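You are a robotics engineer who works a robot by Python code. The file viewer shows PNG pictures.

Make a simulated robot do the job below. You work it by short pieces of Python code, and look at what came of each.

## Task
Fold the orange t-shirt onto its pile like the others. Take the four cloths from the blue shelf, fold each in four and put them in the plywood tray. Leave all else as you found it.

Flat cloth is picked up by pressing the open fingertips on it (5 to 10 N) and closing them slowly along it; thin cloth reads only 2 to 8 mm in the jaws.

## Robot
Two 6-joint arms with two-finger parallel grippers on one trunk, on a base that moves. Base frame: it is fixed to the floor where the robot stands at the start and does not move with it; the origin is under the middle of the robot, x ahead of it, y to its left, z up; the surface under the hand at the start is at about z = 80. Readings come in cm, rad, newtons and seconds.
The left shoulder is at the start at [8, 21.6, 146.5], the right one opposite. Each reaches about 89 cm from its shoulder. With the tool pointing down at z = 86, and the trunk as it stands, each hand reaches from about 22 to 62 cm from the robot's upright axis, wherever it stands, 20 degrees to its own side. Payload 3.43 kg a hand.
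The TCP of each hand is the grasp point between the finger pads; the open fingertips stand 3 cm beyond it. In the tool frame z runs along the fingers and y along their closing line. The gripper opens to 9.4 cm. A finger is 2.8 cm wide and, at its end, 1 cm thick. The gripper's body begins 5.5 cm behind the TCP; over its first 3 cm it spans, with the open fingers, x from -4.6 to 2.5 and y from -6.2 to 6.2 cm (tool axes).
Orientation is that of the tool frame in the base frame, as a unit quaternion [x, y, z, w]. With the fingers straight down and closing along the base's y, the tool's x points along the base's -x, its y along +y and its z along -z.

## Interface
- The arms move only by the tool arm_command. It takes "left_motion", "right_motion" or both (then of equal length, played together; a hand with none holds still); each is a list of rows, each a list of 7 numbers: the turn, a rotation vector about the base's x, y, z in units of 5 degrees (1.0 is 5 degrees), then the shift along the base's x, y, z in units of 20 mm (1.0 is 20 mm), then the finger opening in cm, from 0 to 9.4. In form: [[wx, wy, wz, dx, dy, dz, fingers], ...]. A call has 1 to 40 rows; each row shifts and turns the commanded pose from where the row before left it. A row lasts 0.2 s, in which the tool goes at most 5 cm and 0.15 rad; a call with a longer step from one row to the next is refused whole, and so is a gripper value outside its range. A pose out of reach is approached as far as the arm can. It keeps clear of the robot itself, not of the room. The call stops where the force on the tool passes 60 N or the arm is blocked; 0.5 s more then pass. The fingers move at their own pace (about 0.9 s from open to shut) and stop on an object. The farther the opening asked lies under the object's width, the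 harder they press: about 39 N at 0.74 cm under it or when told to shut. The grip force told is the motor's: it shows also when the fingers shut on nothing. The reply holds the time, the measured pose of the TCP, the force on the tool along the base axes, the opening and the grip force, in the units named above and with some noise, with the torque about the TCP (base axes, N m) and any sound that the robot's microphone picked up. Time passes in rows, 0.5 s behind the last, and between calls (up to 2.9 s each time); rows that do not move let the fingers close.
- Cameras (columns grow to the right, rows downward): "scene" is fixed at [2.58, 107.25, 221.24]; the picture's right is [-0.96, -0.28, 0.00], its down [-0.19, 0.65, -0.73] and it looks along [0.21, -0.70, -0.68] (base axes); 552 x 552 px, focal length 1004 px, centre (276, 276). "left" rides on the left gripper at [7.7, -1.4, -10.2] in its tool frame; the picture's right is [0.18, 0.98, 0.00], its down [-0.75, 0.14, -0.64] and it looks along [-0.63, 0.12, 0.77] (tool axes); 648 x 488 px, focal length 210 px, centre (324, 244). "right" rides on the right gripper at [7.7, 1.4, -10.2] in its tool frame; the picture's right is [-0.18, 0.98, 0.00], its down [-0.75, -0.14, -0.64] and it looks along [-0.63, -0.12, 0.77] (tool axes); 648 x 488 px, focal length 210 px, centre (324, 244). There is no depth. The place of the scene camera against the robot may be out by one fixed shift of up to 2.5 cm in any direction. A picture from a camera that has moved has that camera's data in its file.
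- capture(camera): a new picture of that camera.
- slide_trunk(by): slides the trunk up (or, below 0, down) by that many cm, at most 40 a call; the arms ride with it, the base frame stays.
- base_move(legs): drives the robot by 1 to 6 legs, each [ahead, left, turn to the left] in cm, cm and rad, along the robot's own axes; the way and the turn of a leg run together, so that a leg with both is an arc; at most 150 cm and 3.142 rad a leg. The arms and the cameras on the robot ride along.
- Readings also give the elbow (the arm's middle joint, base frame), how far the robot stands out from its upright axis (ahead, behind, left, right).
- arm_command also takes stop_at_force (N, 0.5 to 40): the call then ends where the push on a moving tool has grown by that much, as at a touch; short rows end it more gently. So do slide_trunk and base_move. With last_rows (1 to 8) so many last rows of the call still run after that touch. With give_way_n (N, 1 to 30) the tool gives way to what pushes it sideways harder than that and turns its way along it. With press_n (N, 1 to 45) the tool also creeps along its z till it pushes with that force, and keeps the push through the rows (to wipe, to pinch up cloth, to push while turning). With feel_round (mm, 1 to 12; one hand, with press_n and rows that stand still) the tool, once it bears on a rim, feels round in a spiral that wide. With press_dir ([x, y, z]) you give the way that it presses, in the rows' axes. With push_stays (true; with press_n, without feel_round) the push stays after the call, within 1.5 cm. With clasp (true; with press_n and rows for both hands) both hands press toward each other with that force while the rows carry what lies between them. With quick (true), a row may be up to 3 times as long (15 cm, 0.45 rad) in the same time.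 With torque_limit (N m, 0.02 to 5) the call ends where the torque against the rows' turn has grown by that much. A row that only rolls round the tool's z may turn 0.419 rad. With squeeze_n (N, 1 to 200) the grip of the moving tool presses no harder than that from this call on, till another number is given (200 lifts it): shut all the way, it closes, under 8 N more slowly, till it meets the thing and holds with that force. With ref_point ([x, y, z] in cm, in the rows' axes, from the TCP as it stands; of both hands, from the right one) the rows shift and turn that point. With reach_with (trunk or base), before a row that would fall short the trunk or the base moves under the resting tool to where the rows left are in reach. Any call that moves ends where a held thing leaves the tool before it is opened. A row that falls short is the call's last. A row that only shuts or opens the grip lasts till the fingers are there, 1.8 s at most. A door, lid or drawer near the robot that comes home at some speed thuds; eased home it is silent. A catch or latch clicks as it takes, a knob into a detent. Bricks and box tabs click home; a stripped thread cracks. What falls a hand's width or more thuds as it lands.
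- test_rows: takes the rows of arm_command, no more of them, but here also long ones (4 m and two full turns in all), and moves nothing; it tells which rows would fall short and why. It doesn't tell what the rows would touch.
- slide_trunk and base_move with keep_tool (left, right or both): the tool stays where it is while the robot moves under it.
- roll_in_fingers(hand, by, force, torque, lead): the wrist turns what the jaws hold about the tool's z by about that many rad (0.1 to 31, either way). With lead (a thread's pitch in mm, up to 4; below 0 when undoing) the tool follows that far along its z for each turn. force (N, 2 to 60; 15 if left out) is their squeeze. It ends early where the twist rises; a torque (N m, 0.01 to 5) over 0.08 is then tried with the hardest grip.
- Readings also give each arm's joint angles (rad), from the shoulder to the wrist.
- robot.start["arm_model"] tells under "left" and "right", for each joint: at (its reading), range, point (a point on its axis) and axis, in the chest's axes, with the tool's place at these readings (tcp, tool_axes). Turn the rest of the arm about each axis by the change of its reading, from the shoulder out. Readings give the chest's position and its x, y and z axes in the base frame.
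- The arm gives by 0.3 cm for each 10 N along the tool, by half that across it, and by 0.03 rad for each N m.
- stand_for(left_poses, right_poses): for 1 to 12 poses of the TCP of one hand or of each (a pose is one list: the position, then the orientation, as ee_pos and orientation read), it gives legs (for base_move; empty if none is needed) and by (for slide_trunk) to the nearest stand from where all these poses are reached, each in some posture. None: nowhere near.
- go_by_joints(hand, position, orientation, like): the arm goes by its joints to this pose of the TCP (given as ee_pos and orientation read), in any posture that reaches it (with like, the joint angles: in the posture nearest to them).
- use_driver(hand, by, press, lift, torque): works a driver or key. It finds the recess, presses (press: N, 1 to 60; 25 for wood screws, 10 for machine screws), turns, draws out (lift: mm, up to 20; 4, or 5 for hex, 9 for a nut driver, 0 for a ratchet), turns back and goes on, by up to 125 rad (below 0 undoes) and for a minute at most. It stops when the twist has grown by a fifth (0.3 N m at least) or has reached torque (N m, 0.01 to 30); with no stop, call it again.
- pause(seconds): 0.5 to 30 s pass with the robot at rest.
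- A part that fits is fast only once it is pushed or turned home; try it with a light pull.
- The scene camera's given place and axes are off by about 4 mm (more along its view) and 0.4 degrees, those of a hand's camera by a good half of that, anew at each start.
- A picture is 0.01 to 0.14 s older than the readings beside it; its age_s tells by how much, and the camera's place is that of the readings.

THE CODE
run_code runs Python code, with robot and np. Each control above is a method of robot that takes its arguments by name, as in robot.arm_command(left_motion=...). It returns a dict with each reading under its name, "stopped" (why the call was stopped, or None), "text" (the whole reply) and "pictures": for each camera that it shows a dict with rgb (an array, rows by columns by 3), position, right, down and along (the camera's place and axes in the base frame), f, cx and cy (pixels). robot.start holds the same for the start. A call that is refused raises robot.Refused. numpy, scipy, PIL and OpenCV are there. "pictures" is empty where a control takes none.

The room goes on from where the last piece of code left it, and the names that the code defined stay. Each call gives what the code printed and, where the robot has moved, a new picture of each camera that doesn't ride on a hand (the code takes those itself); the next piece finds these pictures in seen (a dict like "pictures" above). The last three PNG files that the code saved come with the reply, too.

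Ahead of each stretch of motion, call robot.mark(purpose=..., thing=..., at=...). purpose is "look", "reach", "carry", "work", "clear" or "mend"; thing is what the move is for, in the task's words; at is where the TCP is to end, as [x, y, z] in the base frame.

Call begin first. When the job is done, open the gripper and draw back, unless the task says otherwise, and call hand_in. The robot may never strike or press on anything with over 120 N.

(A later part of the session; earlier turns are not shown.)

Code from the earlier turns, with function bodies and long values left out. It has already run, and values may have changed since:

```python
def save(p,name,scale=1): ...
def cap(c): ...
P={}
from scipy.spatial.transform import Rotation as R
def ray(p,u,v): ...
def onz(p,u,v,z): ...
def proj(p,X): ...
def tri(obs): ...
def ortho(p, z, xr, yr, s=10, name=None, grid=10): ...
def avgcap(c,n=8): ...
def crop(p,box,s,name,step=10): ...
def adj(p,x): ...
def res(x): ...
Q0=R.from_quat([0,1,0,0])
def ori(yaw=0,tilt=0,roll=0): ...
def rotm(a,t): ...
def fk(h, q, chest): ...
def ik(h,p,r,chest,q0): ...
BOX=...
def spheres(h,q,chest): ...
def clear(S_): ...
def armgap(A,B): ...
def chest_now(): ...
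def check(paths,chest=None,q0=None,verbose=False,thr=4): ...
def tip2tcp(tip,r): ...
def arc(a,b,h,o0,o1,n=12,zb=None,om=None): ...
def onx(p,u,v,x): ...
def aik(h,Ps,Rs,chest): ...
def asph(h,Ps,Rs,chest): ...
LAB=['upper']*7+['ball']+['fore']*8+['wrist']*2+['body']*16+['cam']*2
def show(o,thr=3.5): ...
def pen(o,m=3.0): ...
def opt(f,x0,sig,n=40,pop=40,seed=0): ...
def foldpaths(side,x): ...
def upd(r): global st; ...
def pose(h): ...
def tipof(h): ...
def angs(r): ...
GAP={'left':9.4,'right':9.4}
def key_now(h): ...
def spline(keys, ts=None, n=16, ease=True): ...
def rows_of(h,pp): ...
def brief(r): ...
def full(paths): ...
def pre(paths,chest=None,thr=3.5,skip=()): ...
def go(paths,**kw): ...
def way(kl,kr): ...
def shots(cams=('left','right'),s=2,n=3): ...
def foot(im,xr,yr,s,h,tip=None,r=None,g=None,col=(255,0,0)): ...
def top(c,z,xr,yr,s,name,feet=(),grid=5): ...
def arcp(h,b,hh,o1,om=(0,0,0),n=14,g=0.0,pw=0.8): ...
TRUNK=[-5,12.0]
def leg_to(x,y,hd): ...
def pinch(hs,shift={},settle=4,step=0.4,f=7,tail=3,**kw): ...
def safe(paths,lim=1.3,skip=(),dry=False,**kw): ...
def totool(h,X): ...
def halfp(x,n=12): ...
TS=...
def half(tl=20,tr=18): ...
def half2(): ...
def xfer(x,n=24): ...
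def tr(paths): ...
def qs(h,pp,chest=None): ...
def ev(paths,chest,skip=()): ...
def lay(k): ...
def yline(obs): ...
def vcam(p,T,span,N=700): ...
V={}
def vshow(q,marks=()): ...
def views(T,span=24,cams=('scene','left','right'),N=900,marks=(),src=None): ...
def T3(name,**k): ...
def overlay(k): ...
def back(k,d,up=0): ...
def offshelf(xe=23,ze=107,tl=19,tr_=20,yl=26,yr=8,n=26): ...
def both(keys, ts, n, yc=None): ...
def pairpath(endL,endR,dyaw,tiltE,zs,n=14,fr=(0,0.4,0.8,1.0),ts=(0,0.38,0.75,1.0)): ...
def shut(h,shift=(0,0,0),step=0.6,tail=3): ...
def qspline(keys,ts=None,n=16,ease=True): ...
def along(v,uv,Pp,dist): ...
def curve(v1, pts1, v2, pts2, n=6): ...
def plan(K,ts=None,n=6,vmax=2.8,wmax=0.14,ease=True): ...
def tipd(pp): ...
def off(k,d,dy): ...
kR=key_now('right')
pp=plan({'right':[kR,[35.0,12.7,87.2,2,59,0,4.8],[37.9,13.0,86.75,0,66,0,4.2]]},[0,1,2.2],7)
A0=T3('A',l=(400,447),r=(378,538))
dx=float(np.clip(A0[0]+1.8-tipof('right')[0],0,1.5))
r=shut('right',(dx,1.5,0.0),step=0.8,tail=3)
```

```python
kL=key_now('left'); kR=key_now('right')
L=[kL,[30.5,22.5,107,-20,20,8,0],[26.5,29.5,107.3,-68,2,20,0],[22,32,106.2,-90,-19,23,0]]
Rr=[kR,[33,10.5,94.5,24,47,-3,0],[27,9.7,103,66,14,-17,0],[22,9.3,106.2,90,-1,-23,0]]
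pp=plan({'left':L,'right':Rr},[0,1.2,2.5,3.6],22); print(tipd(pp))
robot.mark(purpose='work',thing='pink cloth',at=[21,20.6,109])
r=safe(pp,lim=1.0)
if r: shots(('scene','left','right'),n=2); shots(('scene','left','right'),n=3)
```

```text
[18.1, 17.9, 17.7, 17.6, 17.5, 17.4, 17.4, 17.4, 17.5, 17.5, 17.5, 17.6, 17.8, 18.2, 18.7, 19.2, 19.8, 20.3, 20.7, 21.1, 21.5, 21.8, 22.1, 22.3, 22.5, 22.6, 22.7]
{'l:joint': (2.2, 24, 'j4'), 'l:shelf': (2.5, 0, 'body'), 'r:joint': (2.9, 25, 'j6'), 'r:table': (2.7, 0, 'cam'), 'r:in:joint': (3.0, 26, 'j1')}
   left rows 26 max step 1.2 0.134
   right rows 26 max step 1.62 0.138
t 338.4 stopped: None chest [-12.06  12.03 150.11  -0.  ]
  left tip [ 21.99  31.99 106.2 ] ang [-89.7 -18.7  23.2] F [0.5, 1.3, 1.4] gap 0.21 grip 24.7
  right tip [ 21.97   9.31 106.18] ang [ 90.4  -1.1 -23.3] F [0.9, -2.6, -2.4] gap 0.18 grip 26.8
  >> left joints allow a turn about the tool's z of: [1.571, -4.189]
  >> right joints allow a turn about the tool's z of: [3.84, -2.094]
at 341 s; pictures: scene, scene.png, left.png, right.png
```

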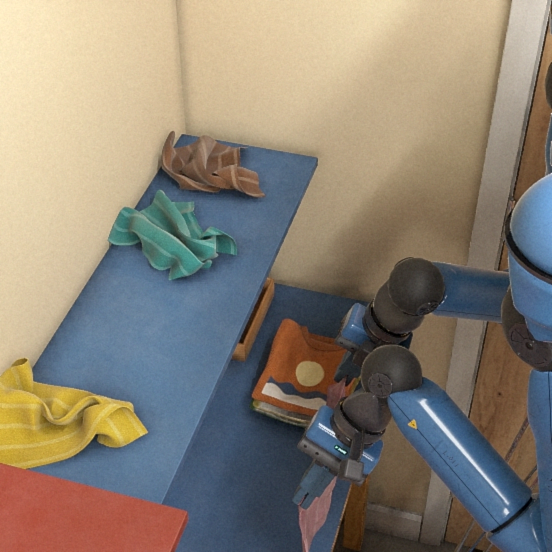

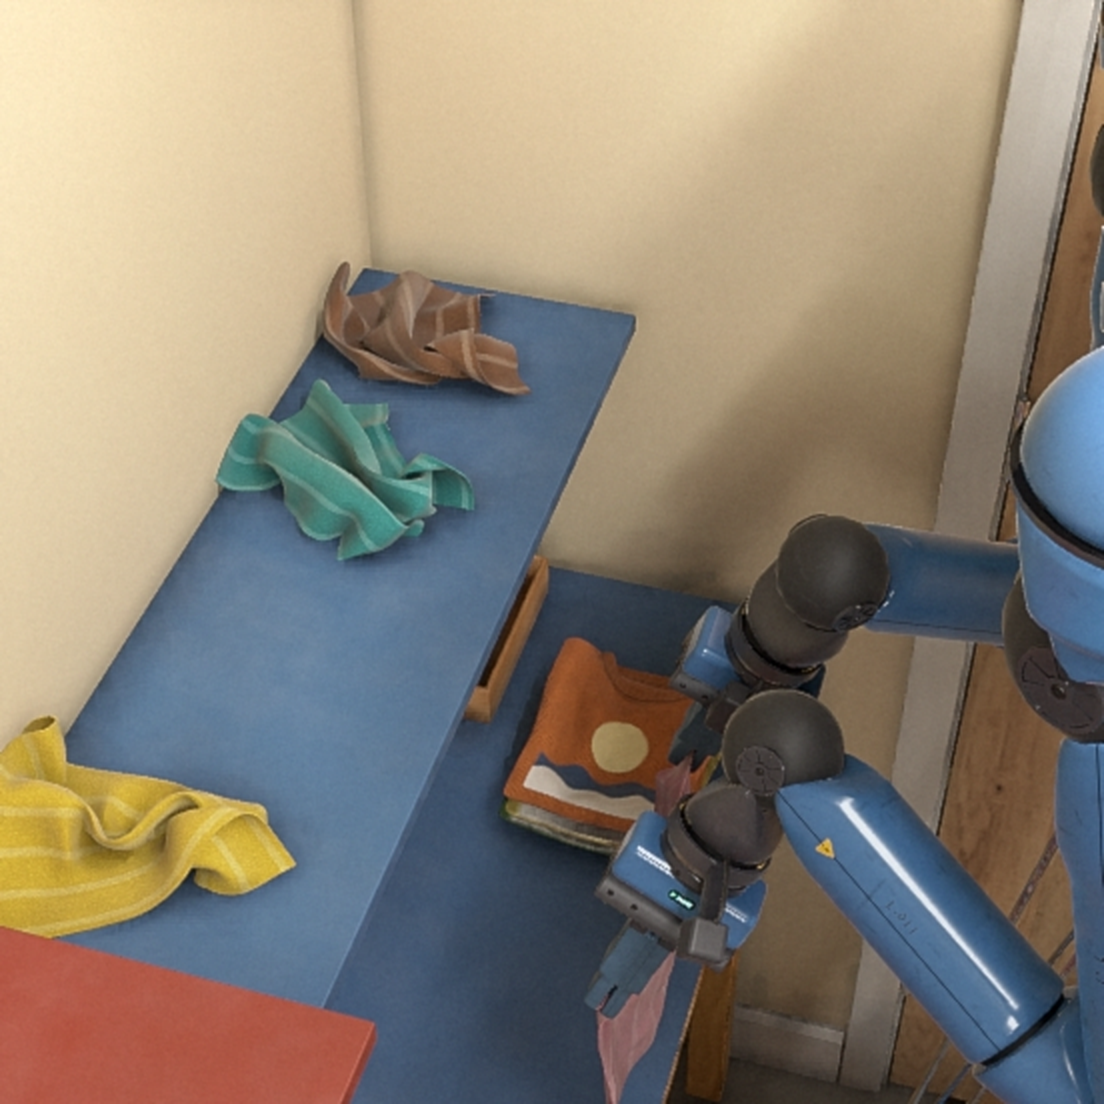

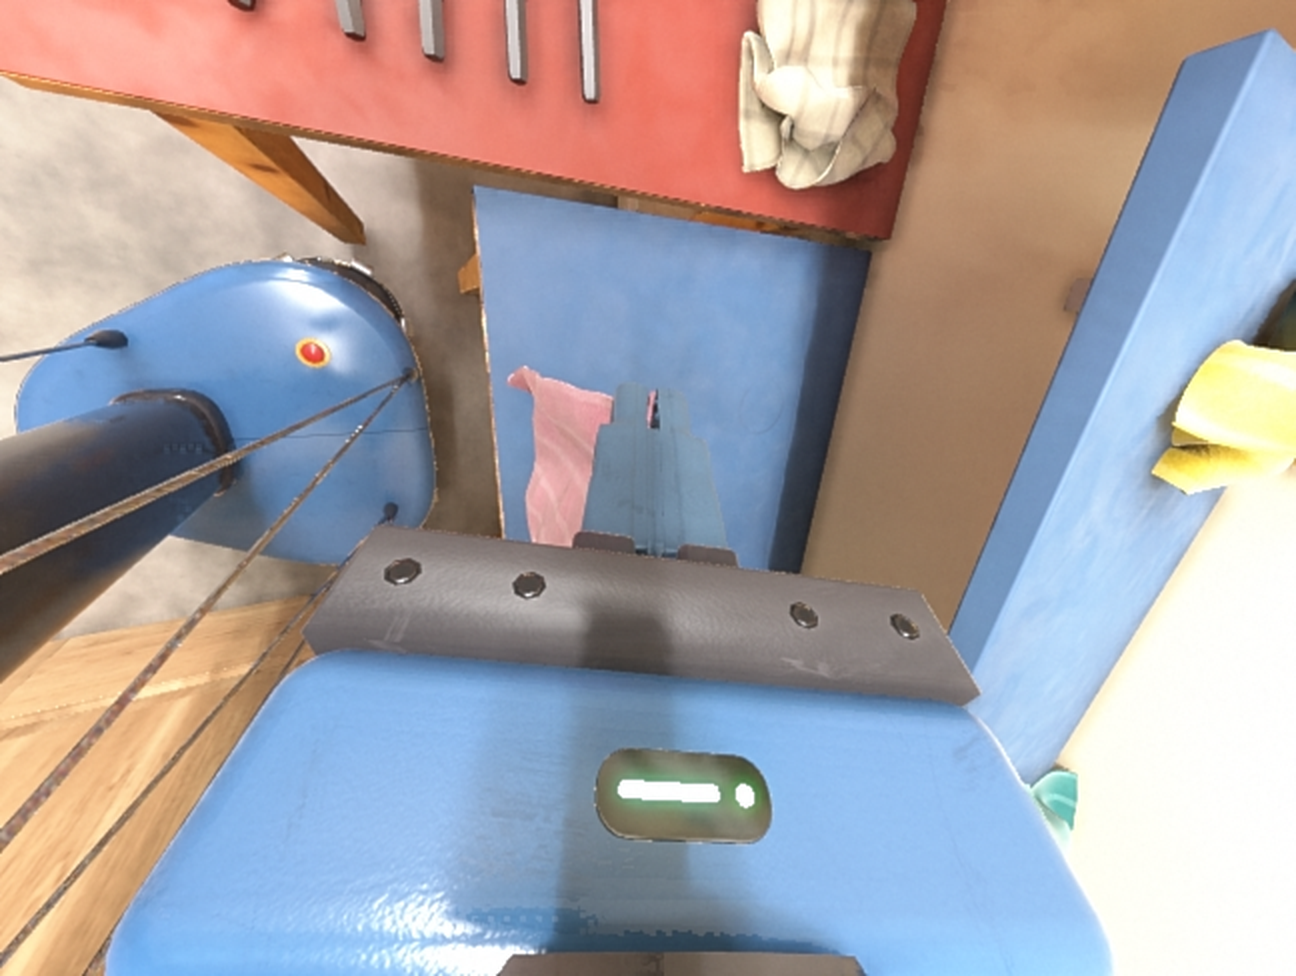

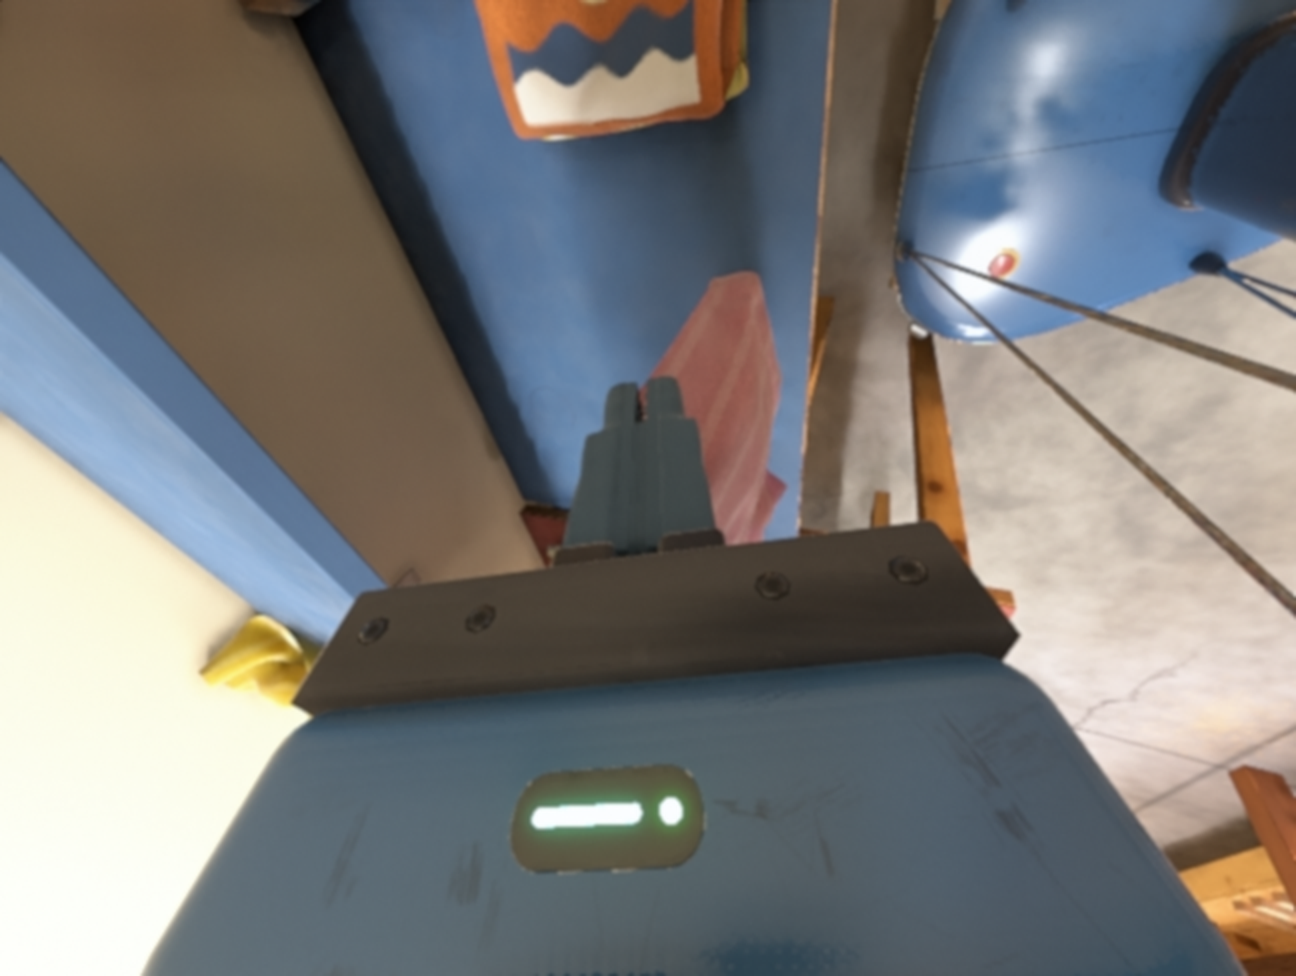

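```python
print(key_now('left'),key_now('right'),GAP)
print(BOX)
shots(['scene','left','right'])
from PIL import Image
Image.fromarray(P['scene']['rgb']).resize((1104,1104),Image.LANCZOS).save('a.png')
Image.fromarray(P['left']['rgb']).resize((1296,976),Image.LANCZOS).save('b.png')
Image.fromarray(P['right']['rgb']).resize((1296,976),Image.LANCZOS).save('c.png')
```

```text
[np.float64(21.987425758019693), np.float64(31.990699765101645), np.float64(106.19842528102303), np.float64(-89.72782528537998), np.float64(-18.722186545900684), np.float64(23.196215383888042), 0.0] [np.float64(21.968454835332622), np.float64(9.306150691875969), np.float64(106.1757937000741), np.float64(90.35886963728403), np.float64(-1.066909509850461), np.float64(-23.33161900993085), 0.0] {'left': 0.0, 'right': 0.0}
{'shelf': ([37.6, -35, 111.1], [64, 43.5, 113.1]), 'redshelf': ([32.5, 43.8, 114.5], [64, 130, 119]), 'back': ([62.6, -100, 0], [100, 200, 300]), 'side': ([-100, -100, 0], [100, -34.7, 300]), 'table': ([19.2, -34, 74], [63, 43.3, 80]), 'redtable': ([1, 43.3, 74], [63, 130, 82.4]), 'tray': ([44.6, -31, 80], [62.6, -12, 84.2]), 'pile': ([21, -19.5, 80], [40, 2.3, 86.8]), 'brk1': ([45, -30.2, 110.5], [63, -27.4, 112]), 'brk2': ([45, 36.5, 110.5], [63, 39.5, 112]), 'frame': ([-100, -100, 0], [14, -33.0, 300])}
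at 341 s; pictures: a.png, b.png, c.png
```

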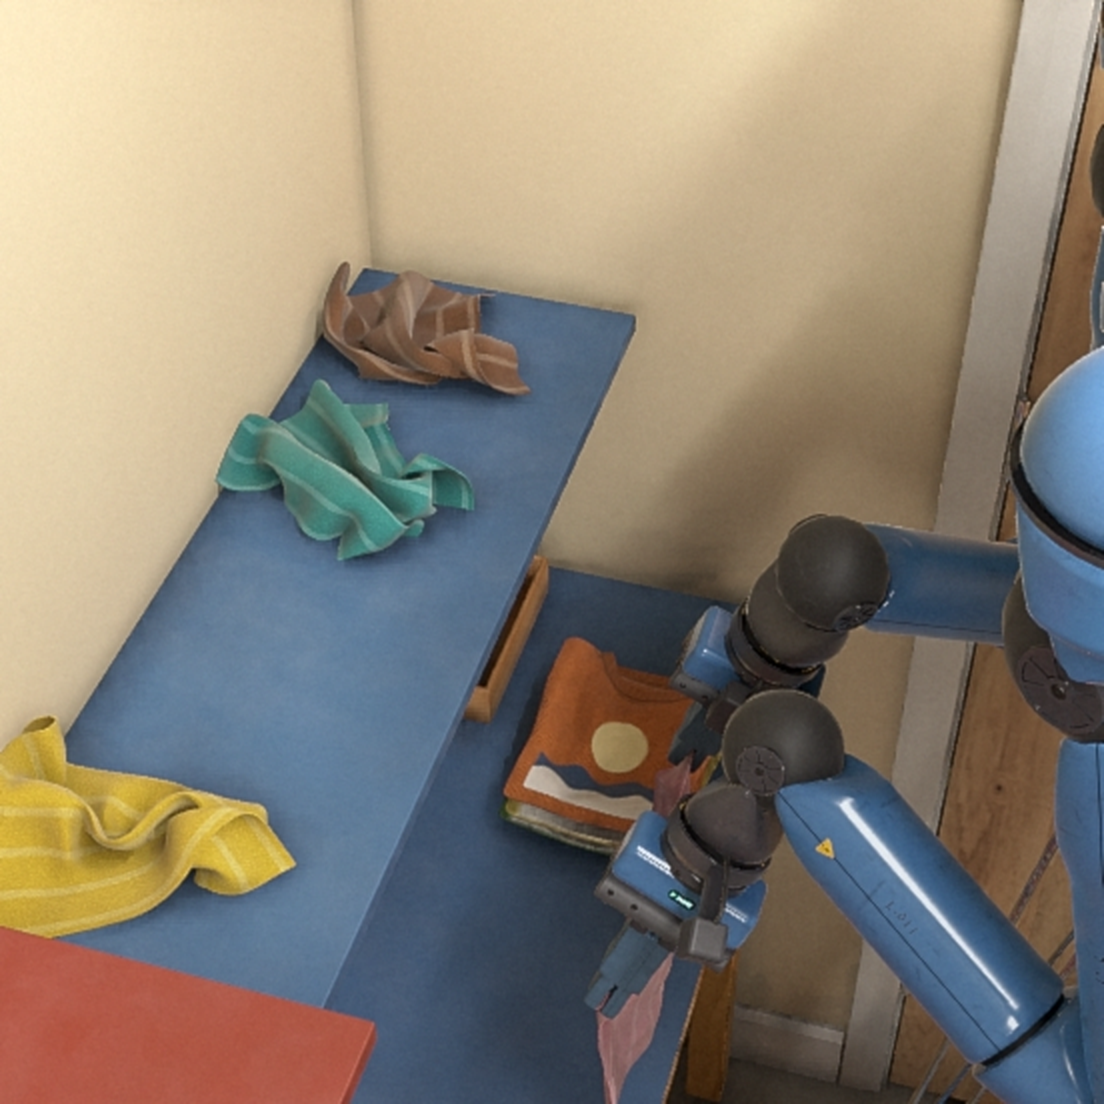

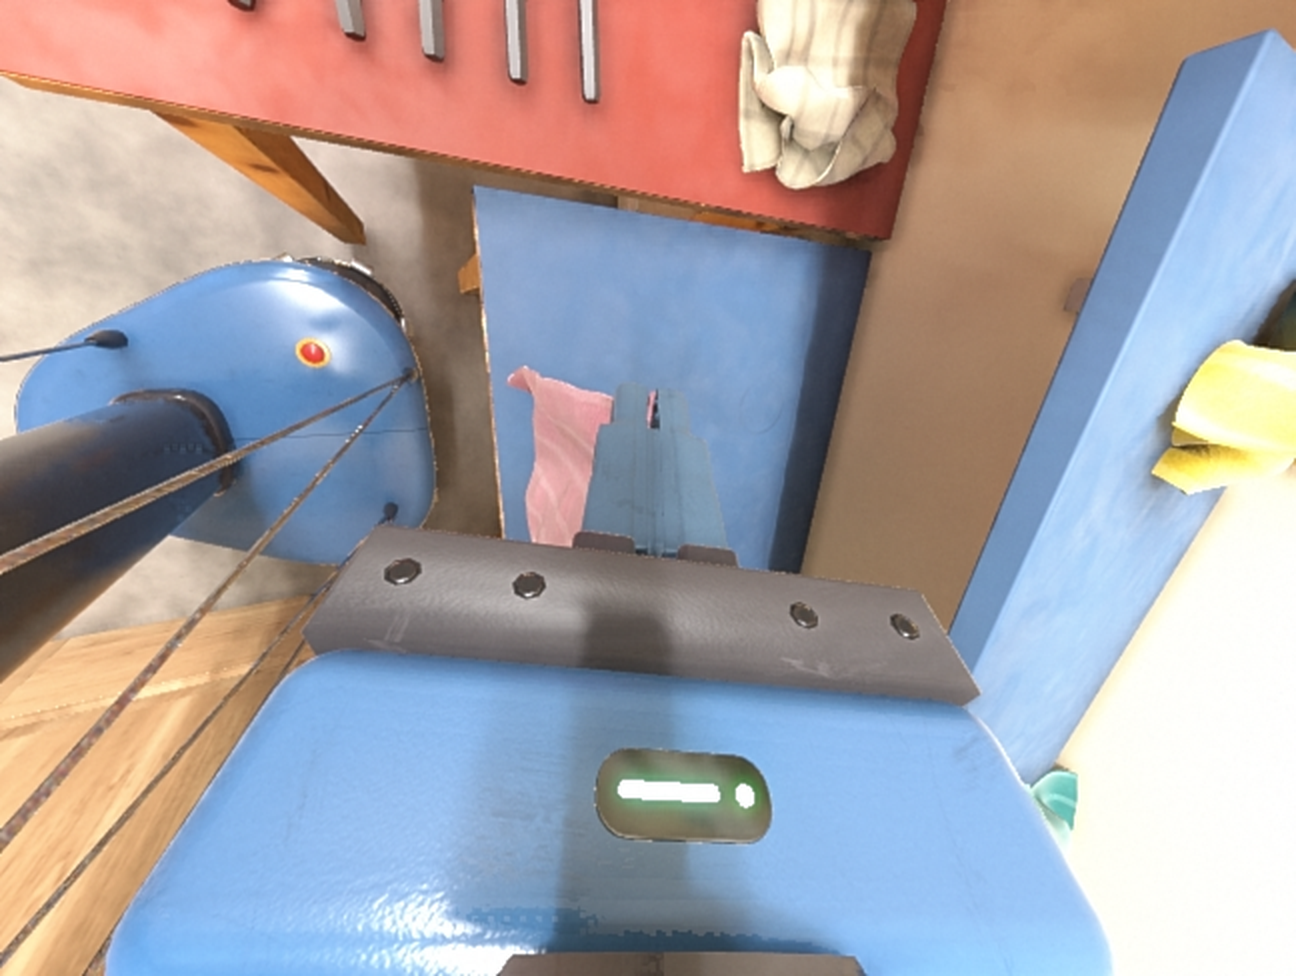

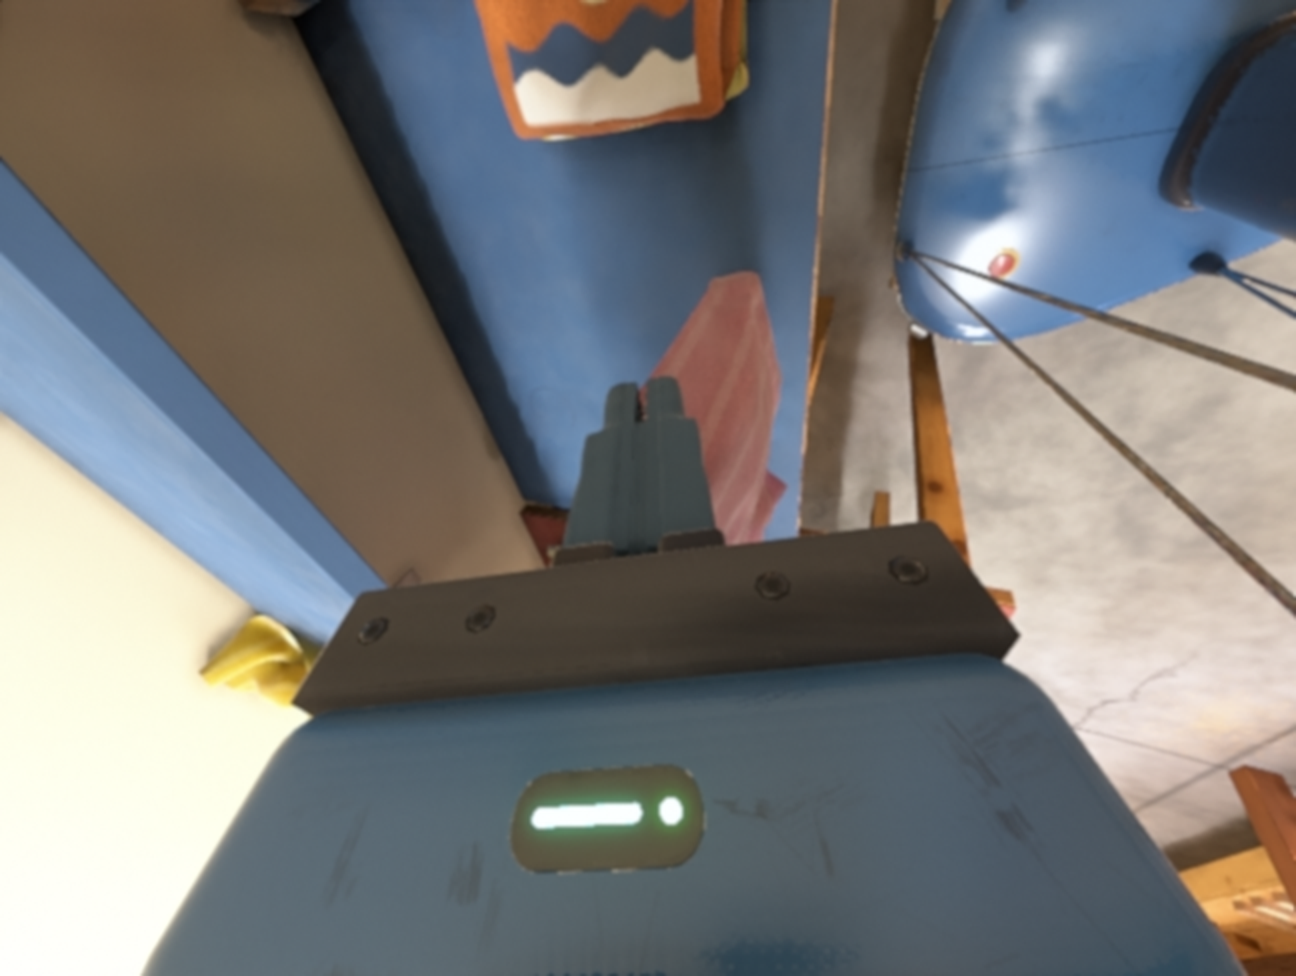

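```python
def pairkeys(c,phi,rho,ll,lr,w=8.0,g=0.0,gr=None):
    # c: middle between tips; phi: turn of the pair (0: left hand at +y); rho: pitch toward the pair's +x; ll, lr: wrists lean toward the pair's +y
    Z=R.from_euler('z',phi,degrees=True); out={}
    for h,s,l in (('left',1,ll),('right',-1,lr)):
        r=Z*R.from_euler('y',-rho,degrees=True)*R.from_euler('x',-l,degrees=True)*R.from_euler('z',-90*s,degrees=True)*Q0
        out[h]=[*(np.array(c,float)+Z.apply([0,s*w/2,0])),*angs(r),g if (gr is None or h=='left') else gr]
    return out
def pairK(L):
    ks=[pairkeys(*a) for a in L]; return {h:[k[h] for k in ks] for h in ('left','right')}
print(pairkeys((50,-20,90),0,30,25,5)); print(ori(*pairkeys((50,-20,90),0,30,25,5)['left'][3:6]).apply([0,0,1]))
print(TS,LAB,TRUNK)
def traypath(yc,ll,lr,dz=0,w=8,phi=0,r0=60):
    L=[((40,yc+3,98+dz*0.3),phi,r0,ll,lr,w),((50,yc,96.5+dz*0.7),phi,r0,ll,lr,w),((58,yc,93+dz),phi,r0,ll,lr,w),((57,yc,90+dz),phi,r0-5,ll,lr,w),((52.5,yc,86.5+dz),phi,42,ll,lr,w),((49.8,yc,82.8+dz),phi,28,ll,lr,w)]
    return {h:qspline(k,None,15,False) for h,k in pairK(L).items()}
for dz in (0,5):
    def f(x):
        o=ev(traypath(-20.5,x[3],x[4],dz,8,x[6],x[7]),(x[0],x[1],x[2],x[5]),('table',))
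        return pen(o,2.5)+10*max(0,-4-x[1])**2+10*max(0,x[0]+12)**2*0+10*max(0,x[2]-150)**2+0.002*(x[3]**2+x[4]**2)+5*x[5]**2+10*max(0,x[0]+12)**2
    b=opt(f,[-12,0,135,25,5,0,0,60],[3,3,8,8,8,0.1,5,5],n=30,pop=40); x=b[1]; print(dz,round(b[0],2),x.round(2))
    show(ev(traypath(-20.5,x[3],x[4],dz,8,x[6],x[7]),(x[0],x[1],x[2],x[5]),('table',)))
```

```text
{'left': [np.float64(50.0), np.float64(-16.0), np.float64(90.0), np.float64(-103.12426812279172), np.float64(21.469023519778908), np.float64(32.49858487096429), 0.0], 'right': [np.float64(50.0), np.float64(-24.0), np.float64(90.0), np.float64(87.4952312784634), np.float64(-4.328750013155186), np.float64(-30.09467890583638), 0.0]}
[ 0.45315389 -0.42261826 -0.78488557]
[(0, 0, -16, 3.8), (0, 0, -13.5, 3.8), (-1, -3.4, -7, 1.6), (-1, -3.4, -10.5, 1.6), (1.0, -3.4, -7, 1.6), (1.0, -3.4, -10.5, 1.6), (-1, 0, -7, 1.6), (-1, 0, -10.5, 1.6), (1.0, 0, -7, 1.6), (1.0, 0, -10.5, 1.6), (-1, 3.4, -7, 1.6), (-1, 3.4, -10.5, 1.6), (1.0, 3.4, -7, 1.6), (1.0, 3.4, -10.5, 1.6), (-3.1, -1.5, -7, 1.6), (-3.1, -1.5, -10.5, 1.6), (-3.1, 1.5, -7, 1.6), (-3.1, 1.5, -10.5, 1.6)] ['upper', 'upper', 'upper', 'upper', 'upper', 'upper', 'upper', 'ball', 'fore', 'fore', 'fore', 'fore', 'fore', 'fore', 'fore', 'fore', 'wrist', 'wrist', 'body', 'body', 'body', 'body', 'body', 'body', 'body', 'body', 'body', 'body', 'body', 'body', 'body', 'body', 'body', 'body', 'cam', 'cam'] [-5, 12.0]
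0 0.63 [-1.3620e+01 -8.2000e-01  1.2847e+02  1.4370e+01 -6.6700e+00  6.0000e-02
 -2.4430e+01  7.0120e+01]
{'l:shelf': (3.5, 3, 'ball'), 'r:shelf': (3.2, 13, 'ball'), 'r:side': (2.5, 15, 'cam'), 'r:pile': (2.2, 15, 'body'), 'arms': (2.4, 11, 'body/body')}
5 11.47 [-1.5300e+01 -2.5000e-01  1.2785e+02  5.9230e+01  3.4720e+01  1.0000e-02
  9.5200e+00  7.2920e+01]
{'l:pile': (2.6, 15, 'body'), 'r:shelf': (1.2, 12, 'ball'), 'arms': (1.8, 13, 'body/body')}
at 341 s; pictures: none, as the robot has not moved
```

```python
def traypath(yc,ll,lr,dz,w,r0,r1,phi=0):
    L=[((40,yc+3,max(98,95.5+dz)),phi,r0,ll,lr,w),((50,yc,max(96,93.5+dz)),phi,r0,ll,lr,w),((57,yc,92.5+dz),phi,r0,ll,lr,w),((56.5,yc,89.5+dz),phi,r0*0.85+r1*0.15,ll,lr,w),((52.5,yc,86+dz),phi,r0*0.4+r1*0.6,ll,lr,w),((49.8,yc,82.6+dz),phi,r1,ll,lr,w)]
    return {h:qspline(k,None,15,False) for h,k in pairK(L).items()}
for w in (7,8):
  for dz in (0,2,5):
    def f(x):
        o=ev(traypath(-20.8,x[3],x[4],dz,w,x[6],x[7]),(x[0],x[1],x[2],x[5]),('table',))
        return pen(o,2.5)+10*max(0,-4-x[1])**2+10*max(0,x[2]-150)**2+0.003*(x[3]**2+x[4]**2)+5*x[5]**2+10*max(0,x[0]+12)**2
    b=opt(f,[-13,0,128,28,5,0,70,30+dz*4],[3,3,6,6,6,0.1,5,8],n=30,pop=40); x=b[1]; print(w,dz,round(b[0],2),[round(float(v),2) for v in x])
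    show(ev(traypath(-20.8,x[3],x[4],dz,w,x[6],x[7]),(x[0],x[1],x[2],x[5]),('table',)))
print('pick')
for c in [(27.5,21),(29,21),(29,18),(31,18)]:
  for ch in [(-12,12,150,0),(-12,12,140,0),(-12,6,140,0)]:
    L=[((*c,80),90,0,27,4,8),((*c,88),90,0,27,4,8),((*c,95),90,0,27,4,8)]
    print(c,ch,end=' '); show(ev({h:qspline(k,None,4,False) for h,k in pairK(L).items()},ch,('table',)))
```

```text
7 0 3.7 [-14.58, 0.82, 130.13, 31.55, 8.24, 0.01, 64.29, 20.38]
{'l:tray': (3.2, 15, 'body'), 'l:pile': (2.8, 15, 'body'), 'r:shelf': (2.5, 14, 'ball'), 'r:side': (2.1, 13, 'cam'), 'arms': (1.9, 11, 'body/body')}
7 2 3.7 [-14.6, -0.9, 135.06, 31.74, 8.32, 0.01, 71.01, 30.51]
{'l:pile': (2.5, 15, 'body'), 'r:shelf': (2.5, 15, 'ball'), 'r:side': (2.1, 13, 'cam'), 'arms': (2.0, 13, 'body/body')}
7 5 3.7 [-18.3, -1.23, 128.33, 31.63, 8.32, -0.01, 79.48, 44.22]
{'l:pile': (2.9, 15, 'body'), 'r:side': (2.1, 13, 'cam'), 'arms': (1.9, 13, 'body/body')}
8 0 3.14 [-16.36, -0.89, 126.79, 27.91, 9.75, -0.01, 68.46, 21.8]
{'l:tray': (3.5, 15, 'body'), 'l:pile': (2.6, 15, 'body'), 'r:shelf': (2.9, 14, 'ball'), 'r:side': (2.0, 13, 'cam'), 'arms': (2.0, 14, 'body/body')}
8 2 3.14 [-18.86, -1.66, 125.93, 27.89, 9.78, -0.01, 70.88, 31.05]
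{'l:pile': (2.5, 15, 'body'), 'r:shelf': (2.7, 15, 'ball'), 'r:side': (2.0, 13, 'cam'), 'arms': (2.0, 13, 'body/body')}
8 5 3.14 [-14.86, 1.52, 131.51, 27.76, 9.67, 0.01, 79.09, 46.05]
{'l:pile': (2.8, 15, 'body'), 'r:side': (1.9, 13, 'cam'), 'arms': (2.0, 13, 'body/body')}
pick
(27.5, 21) (-12, 12, 150, 0) {'r:reach': (3.2, 0, ''), 'r:shelf': (-0.4, 4, 'cam'), 'arms': (2.8, 0, 'body/body')}
(27.5, 21) (-12, 12, 140, 0) {'l:joint': (3.4, 4, 'j4'), 'r:joint': (0.2, 4, 'j6'), 'r:shelf': (-0.4, 4, 'cam'), 'arms': (1.3, 4, 'body/fore')}
(27.5, 21) (-12, 6, 140, 0) {'l:joint': (2.2, 4, 'j4'), 'r:joint': (1.4, 4, 'j6'), 'r:shelf': (-0.4, 4, 'cam'), 'arms': (2.7, 4, 'body/fore')}
(29, 21) (-12, 12, 150, 0) {'r:reach': (2.4, 0, ''), 'r:shelf': (-0.8, 4, 'cam'), 'arms': (2.8, 0, 'body/body')}
(29, 21) (-12, 12, 140, 0) {'r:joint': (0.6, 4, 'j6'), 'r:shelf': (-0.8, 4, 'cam'), 'arms': (1.3, 4, 'body/fore')}
(29, 21) (-12, 6, 140, 0) {'l:joint': (2.8, 4, 'j4'), 'r:joint': (1.8, 4, 'j6'), 'r:shelf': (-0.8, 4, 'cam'), 'arms': (2.7, 4, 'body/fore')}
(29, 18) (-12, 12, 150, 0) {'r:shelf': (-0.8, 4, 'cam'), 'arms': (2.2, 4, 'wrist/fore')}
(29, 18) (-12, 12, 140, 0) {'r:joint': (0.1, 4, 'j6'), 'r:shelf': (-0.8, 4, 'cam'), 'arms': (0.6, 4, 'body/fore')}
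(29, 18) (-12, 6, 140, 0) {'l:joint': (3.3, 4, 'j4'), 'r:joint': (1.1, 4, 'j6'), 'r:shelf': (-0.8, 4, 'cam'), 'arms': (2.0, 4, 'body/fore')}
(31, 18) (-12, 12, 150, 0) {'r:reach': (2.6, 0, ''), 'r:shelf': (-1.5, 4, 'cam'), 'arms': (1.9, 4, 'ball/fore')}
(31, 18) (-12, 12, 140, 0) {'r:joint': (0.5, 4, 'j6'), 'r:shelf': (-1.5, 4, 'cam'), 'arms': (0.6, 4, 'body/fore')}
(31, 18) (-12, 6, 140, 0) {'r:joint': (1.7, 4, 'j6'), 'r:shelf': (-1.5, 4, 'cam'), 'arms': (2.0, 4, 'body/fore')}
at 341 s; pictures: none, as the robot has not moved
```

```python
kl,kr=key_now('left'),key_now('right')
path=[(17.3,104.6,22),(15.8,94,7),(18.8,87.5,6),(27,85.2,12),(43,84.6,27)]
K={'left':[kl]+[[x,32.35,z,-90,-19,r,0] for x,z,r in path],'right':[kr]+[[x,9.1,z,90,-1,-r,0] for x,z,r in path]}
ts=[0,0.8,1.9,2.6,3.6,5.4]
pp=plan(K,ts,n=26,vmax=3.2); print(tipd(pp))
safe(pp,dry=True,skip=('table',))
print(pre(pp))
```

```text
[22.7, 22.8, 22.9, 23.0, 23.2, 23.2, 23.3, 23.3, 23.3, 23.3, 23.3, 23.2, 23.2, 23.2, 23.2, 23.2, 23.2, 23.2, 23.2, 23.2, 23.2, 23.2, 23.2, 23.2, 23.2, 23.2, 23.2]
{'l:joint': (1.4, 4, 'j4'), 'r:joint': (2.9, 3, 'j6'), 'r:in:joint': (0.3, 6, 'j1')}
   left rows 26 max step 3.06 0.076
   right rows 26 max step 3.06 0.076
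ok (dry)
{'l:joint': (1.4, 4, 'j4'), 'r:joint': (2.9, 3, 'j6'), 'r:in:joint': (0.3, 6, 'j1')}
   left rows 26 max step 3.06 0.076
   right rows 26 max step 3.06 0.076
{'l:joint': (np.float64(1.370411154860749), np.int64(4), 'j4'), 'l:reach': (np.float64(9.401357770696613), np.int64(26), ''), 'l:dq': (np.float64(7.692221749405679), np.int64(11), ''), 'l:shelf': (np.float64(4.525159529014424), np.int64(26), 'ball'), 'l:redshelf': (np.float64(15.145930535211146), np.int64(21), 'cam'), 'l:back': (np.float64(19.510482815155015), np.int64(26), 'body'), 'l:side': (np.float64(55.442126084731996), np.int64(12), 'ball'), 'l:table': (np.float64(9.639592109337864), np.int64(26), 'body'), 'l:redtable': (np.float64(14.017388987830337), np.int64(26), 'body'), 'l:tray': (np.float64(37.90796596593928), np.int64(26), 'body'), 'l:pile': (np.float64(22.997779616674336), np.int64(24), 'body'), 'l:brk1': (np.float64(50.768974456266164), np.int64(26), 'ball'), 'l:brk2': (np.float64(13.275594108368853), np.int64(26), 'cam'), 'l:frame': (np.float64(53.74754251975786), np.int64(11), 'ball'), 'r:joint': (np.float64(2.8767434793942037), np.int64(3), 'j6'), 'r:reach': (np.float64(7.7620141762833015), np.int64(26), ''), 'r:dq': (np.float64(7.7827684408571685), np.int64(11), ''), 'r:shelf': (np.float64(3.6631629486383632), np.int64(26), 'ball'), 'r:redshelf': (np.float64(31.390854486893737), np.int64(23), 'ball'), 'r:back': (np.float64(19.510482815155015), np.int64(26), 'body'), 'r:side': (np.float64(13.838299120091044), np.int64(6), 'upper'), 'r:table': (np.float64(10.34792318307573), np.int64(26), 'body'), 'r:redtable': (np.float64(31.048752029684984), np.int64(26), 'body'), 'r:tray': (np.float64(17.891084039376548), np.int64(26), 'cam'), 'r:pile': (np.float64(6.274729995089457), np.int64(26), 'body'),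 'r:brk1': (np.float64(30.99294809730318), np.int64(26), 'cam'), 'r:brk2': (np.float64(26.265698413246565), np.int64(26), 'ball'), 'r:frame': (np.float64(12.138299120091041), np.int64(6), 'upper'), 'arms': (np.float64(7.287104043789034), np.int64(12), 'ball/ball'), 'l:trunk': (np.float64(8.207911613353367), np.int64(14), 'upper'), 'r:trunk': (np.float64(10.262935765733095), np.int64(14), 'upper'), 'l:in:joint': (np.float64(8.249955690460622), np.int64(6), 'j1'), 'r:in:joint': (np.float64(0.2874061568163633), np.int64(6), 'j1')}
at 341 s; pictures: scene
```

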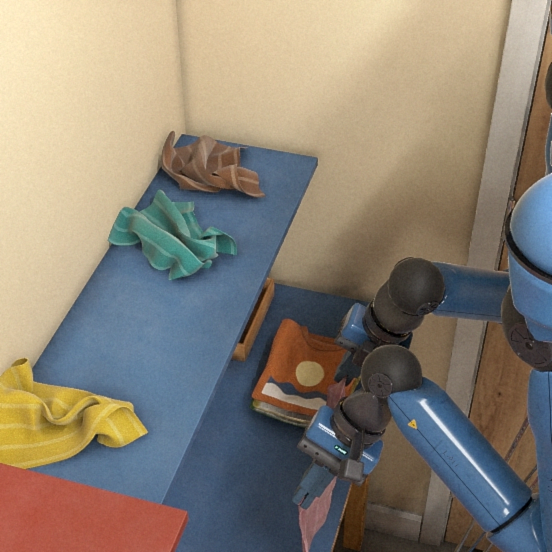

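```python
path=[(16.7,104.8,21),(15.9,94,7),(18.8,87.5,6),(27,85.2,12),(43,84.6,27)]
K={'left':[kl]+[[x,32.3,z,-90,-19,r,0] for x,z,r in path],'right':[kr]+[[x,9.0,z,90,-1,-r,0] for x,z,r in path]}
ts=[0,0.9,2.0,2.7,3.7,5.5]
pp=plan(K,ts,n=27,vmax=3.2)
robot.mark(purpose='work',thing='pink cloth',at=[float(v) for v in pp['left'][-1][0]])
r=safe(pp,skip=('table',),lim=1.3)
if r:
    shots(['scene','left','right'])
    views((30,21,81),span=36)
```

```text
{'l:joint': (1.2, 5, 'j4'), 'r:joint': (2.6, 5, 'j6'), 'r:in:joint': (0.2, 6, 'j1')}
   left rows 27 max step 3.02 0.072
   right rows 27 max step 3.02 0.072
NOT RUN {'r:in:joint': (np.float64(0.15188668340867295), np.int64(6), 'j1')}
at 341 s; pictures: scene
```

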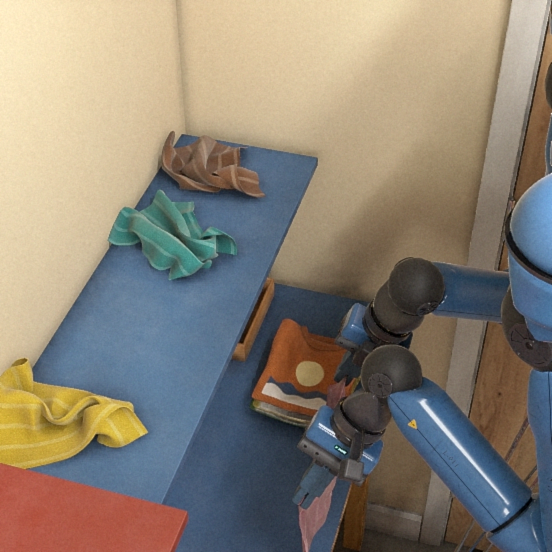

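```python
K={'left':[kl]+[[x,31.3,z,-90,-19,r,0] for x,z,r in path],'right':[kr]+[[x,8.0,z,90,-1,-r,0] for x,z,r in path]}
pp=plan(K,ts,n=27,vmax=3.2)
robot.mark(purpose='work',thing='pink cloth',at=[float(v) for v in pp['left'][-1][0]])
r=safe(pp,skip=('table',),lim=1.3)
if r:
    shots(['scene','left','right'])
    views((30,20,81),span=36)
```

```text
{'l:joint': (1.3, 4, 'j4'), 'r:joint': (2.8, 4, 'j6'), 'r:in:joint': (0.7, 6, 'j1')}
   left rows 27 max step 3.02 0.072
   right rows 27 max step 3.02 0.072
t 346.7 stopped: None chest [-11.96  12.04 150.11  -0.  ]
  left tip [43.1  31.25 84.65] ang [-90.3 -19.3  26.8] F [-1.5, -3.0, 0.2] gap 0.21 grip 25.5
  right tip [43.06  8.08 84.55] ang [ 90.   -0.9 -26.4] F [0.2, 2.2, -1.6] gap 0.18 grip 26.1
  >> left joints allow a turn about the tool's z of: [1.745, -4.189]
  >> right joints allow a turn about the tool's z of: [4.014, -1.92]
at 347 s; pictures: scene, a.png, b.png, c.png
```

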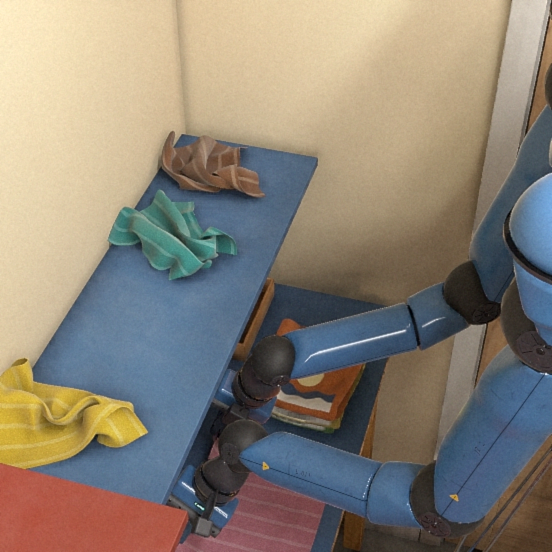

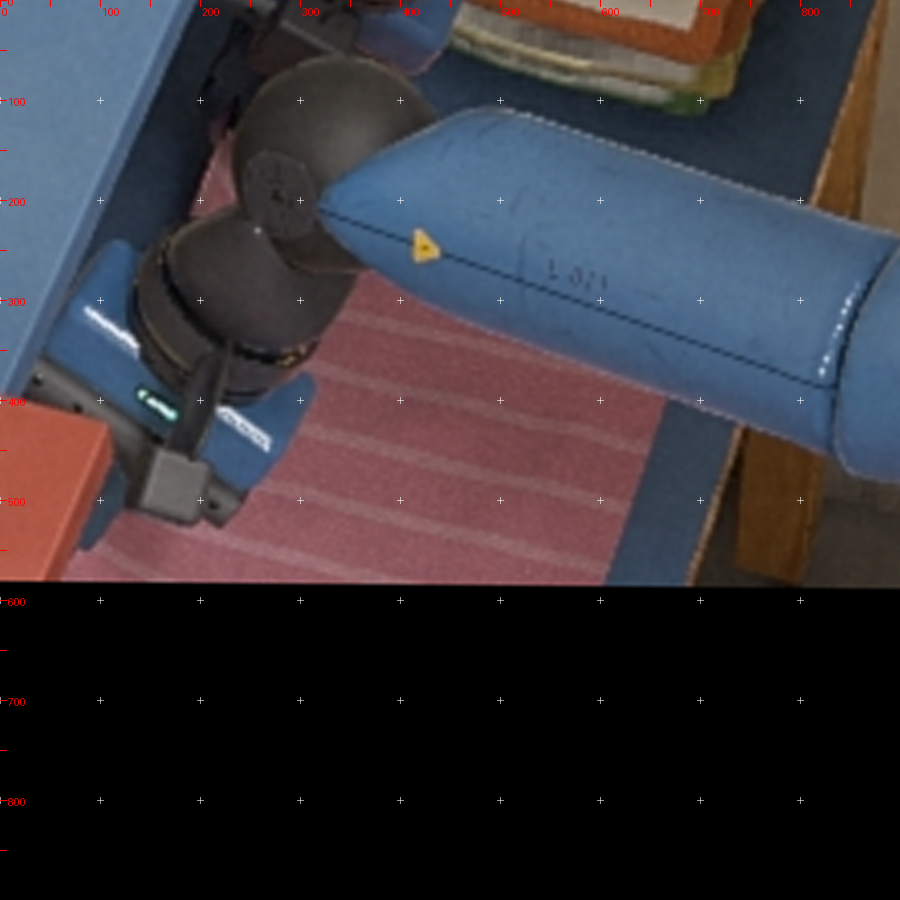

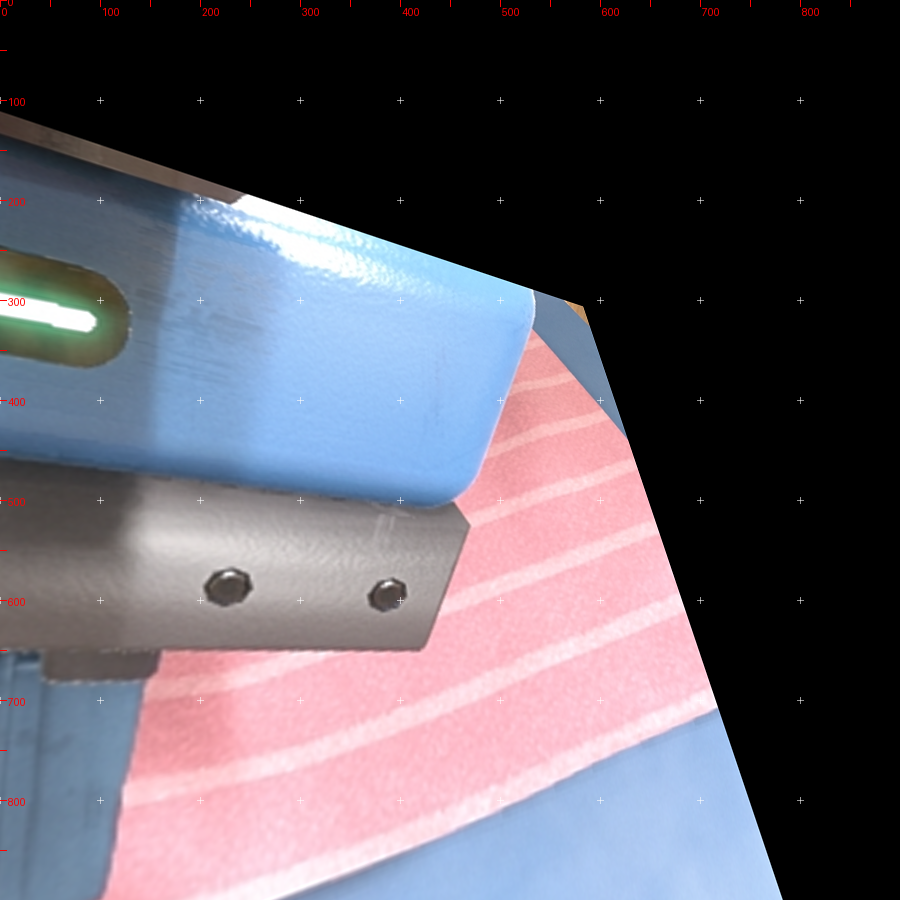

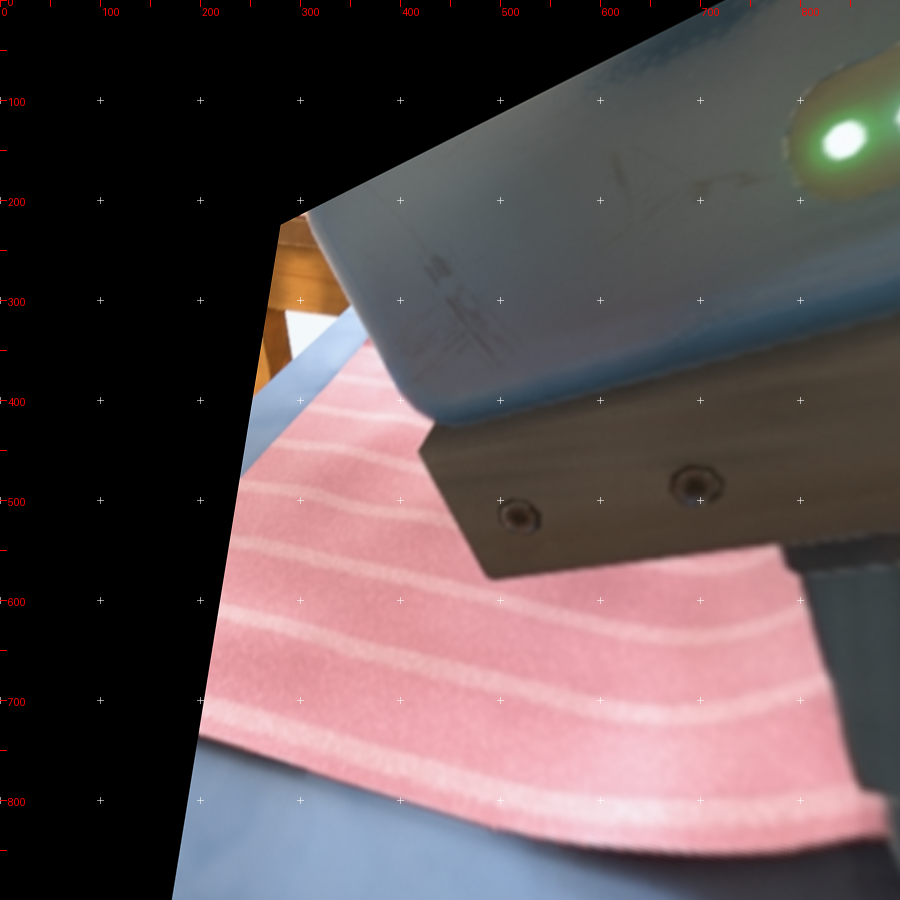

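```python
top('scene',80.3,(16,50),(2,38),24,'a.png',grid=2)
top('left',80.3,(16,50),(2,38),24,'b.png',feet=('left','right'),grid=2)
top('right',80.3,(16,50),(2,38),24,'c.png',feet=('left','right'),grid=2)
```

```text
at 347 s; pictures: a.png, b.png, c.png
```

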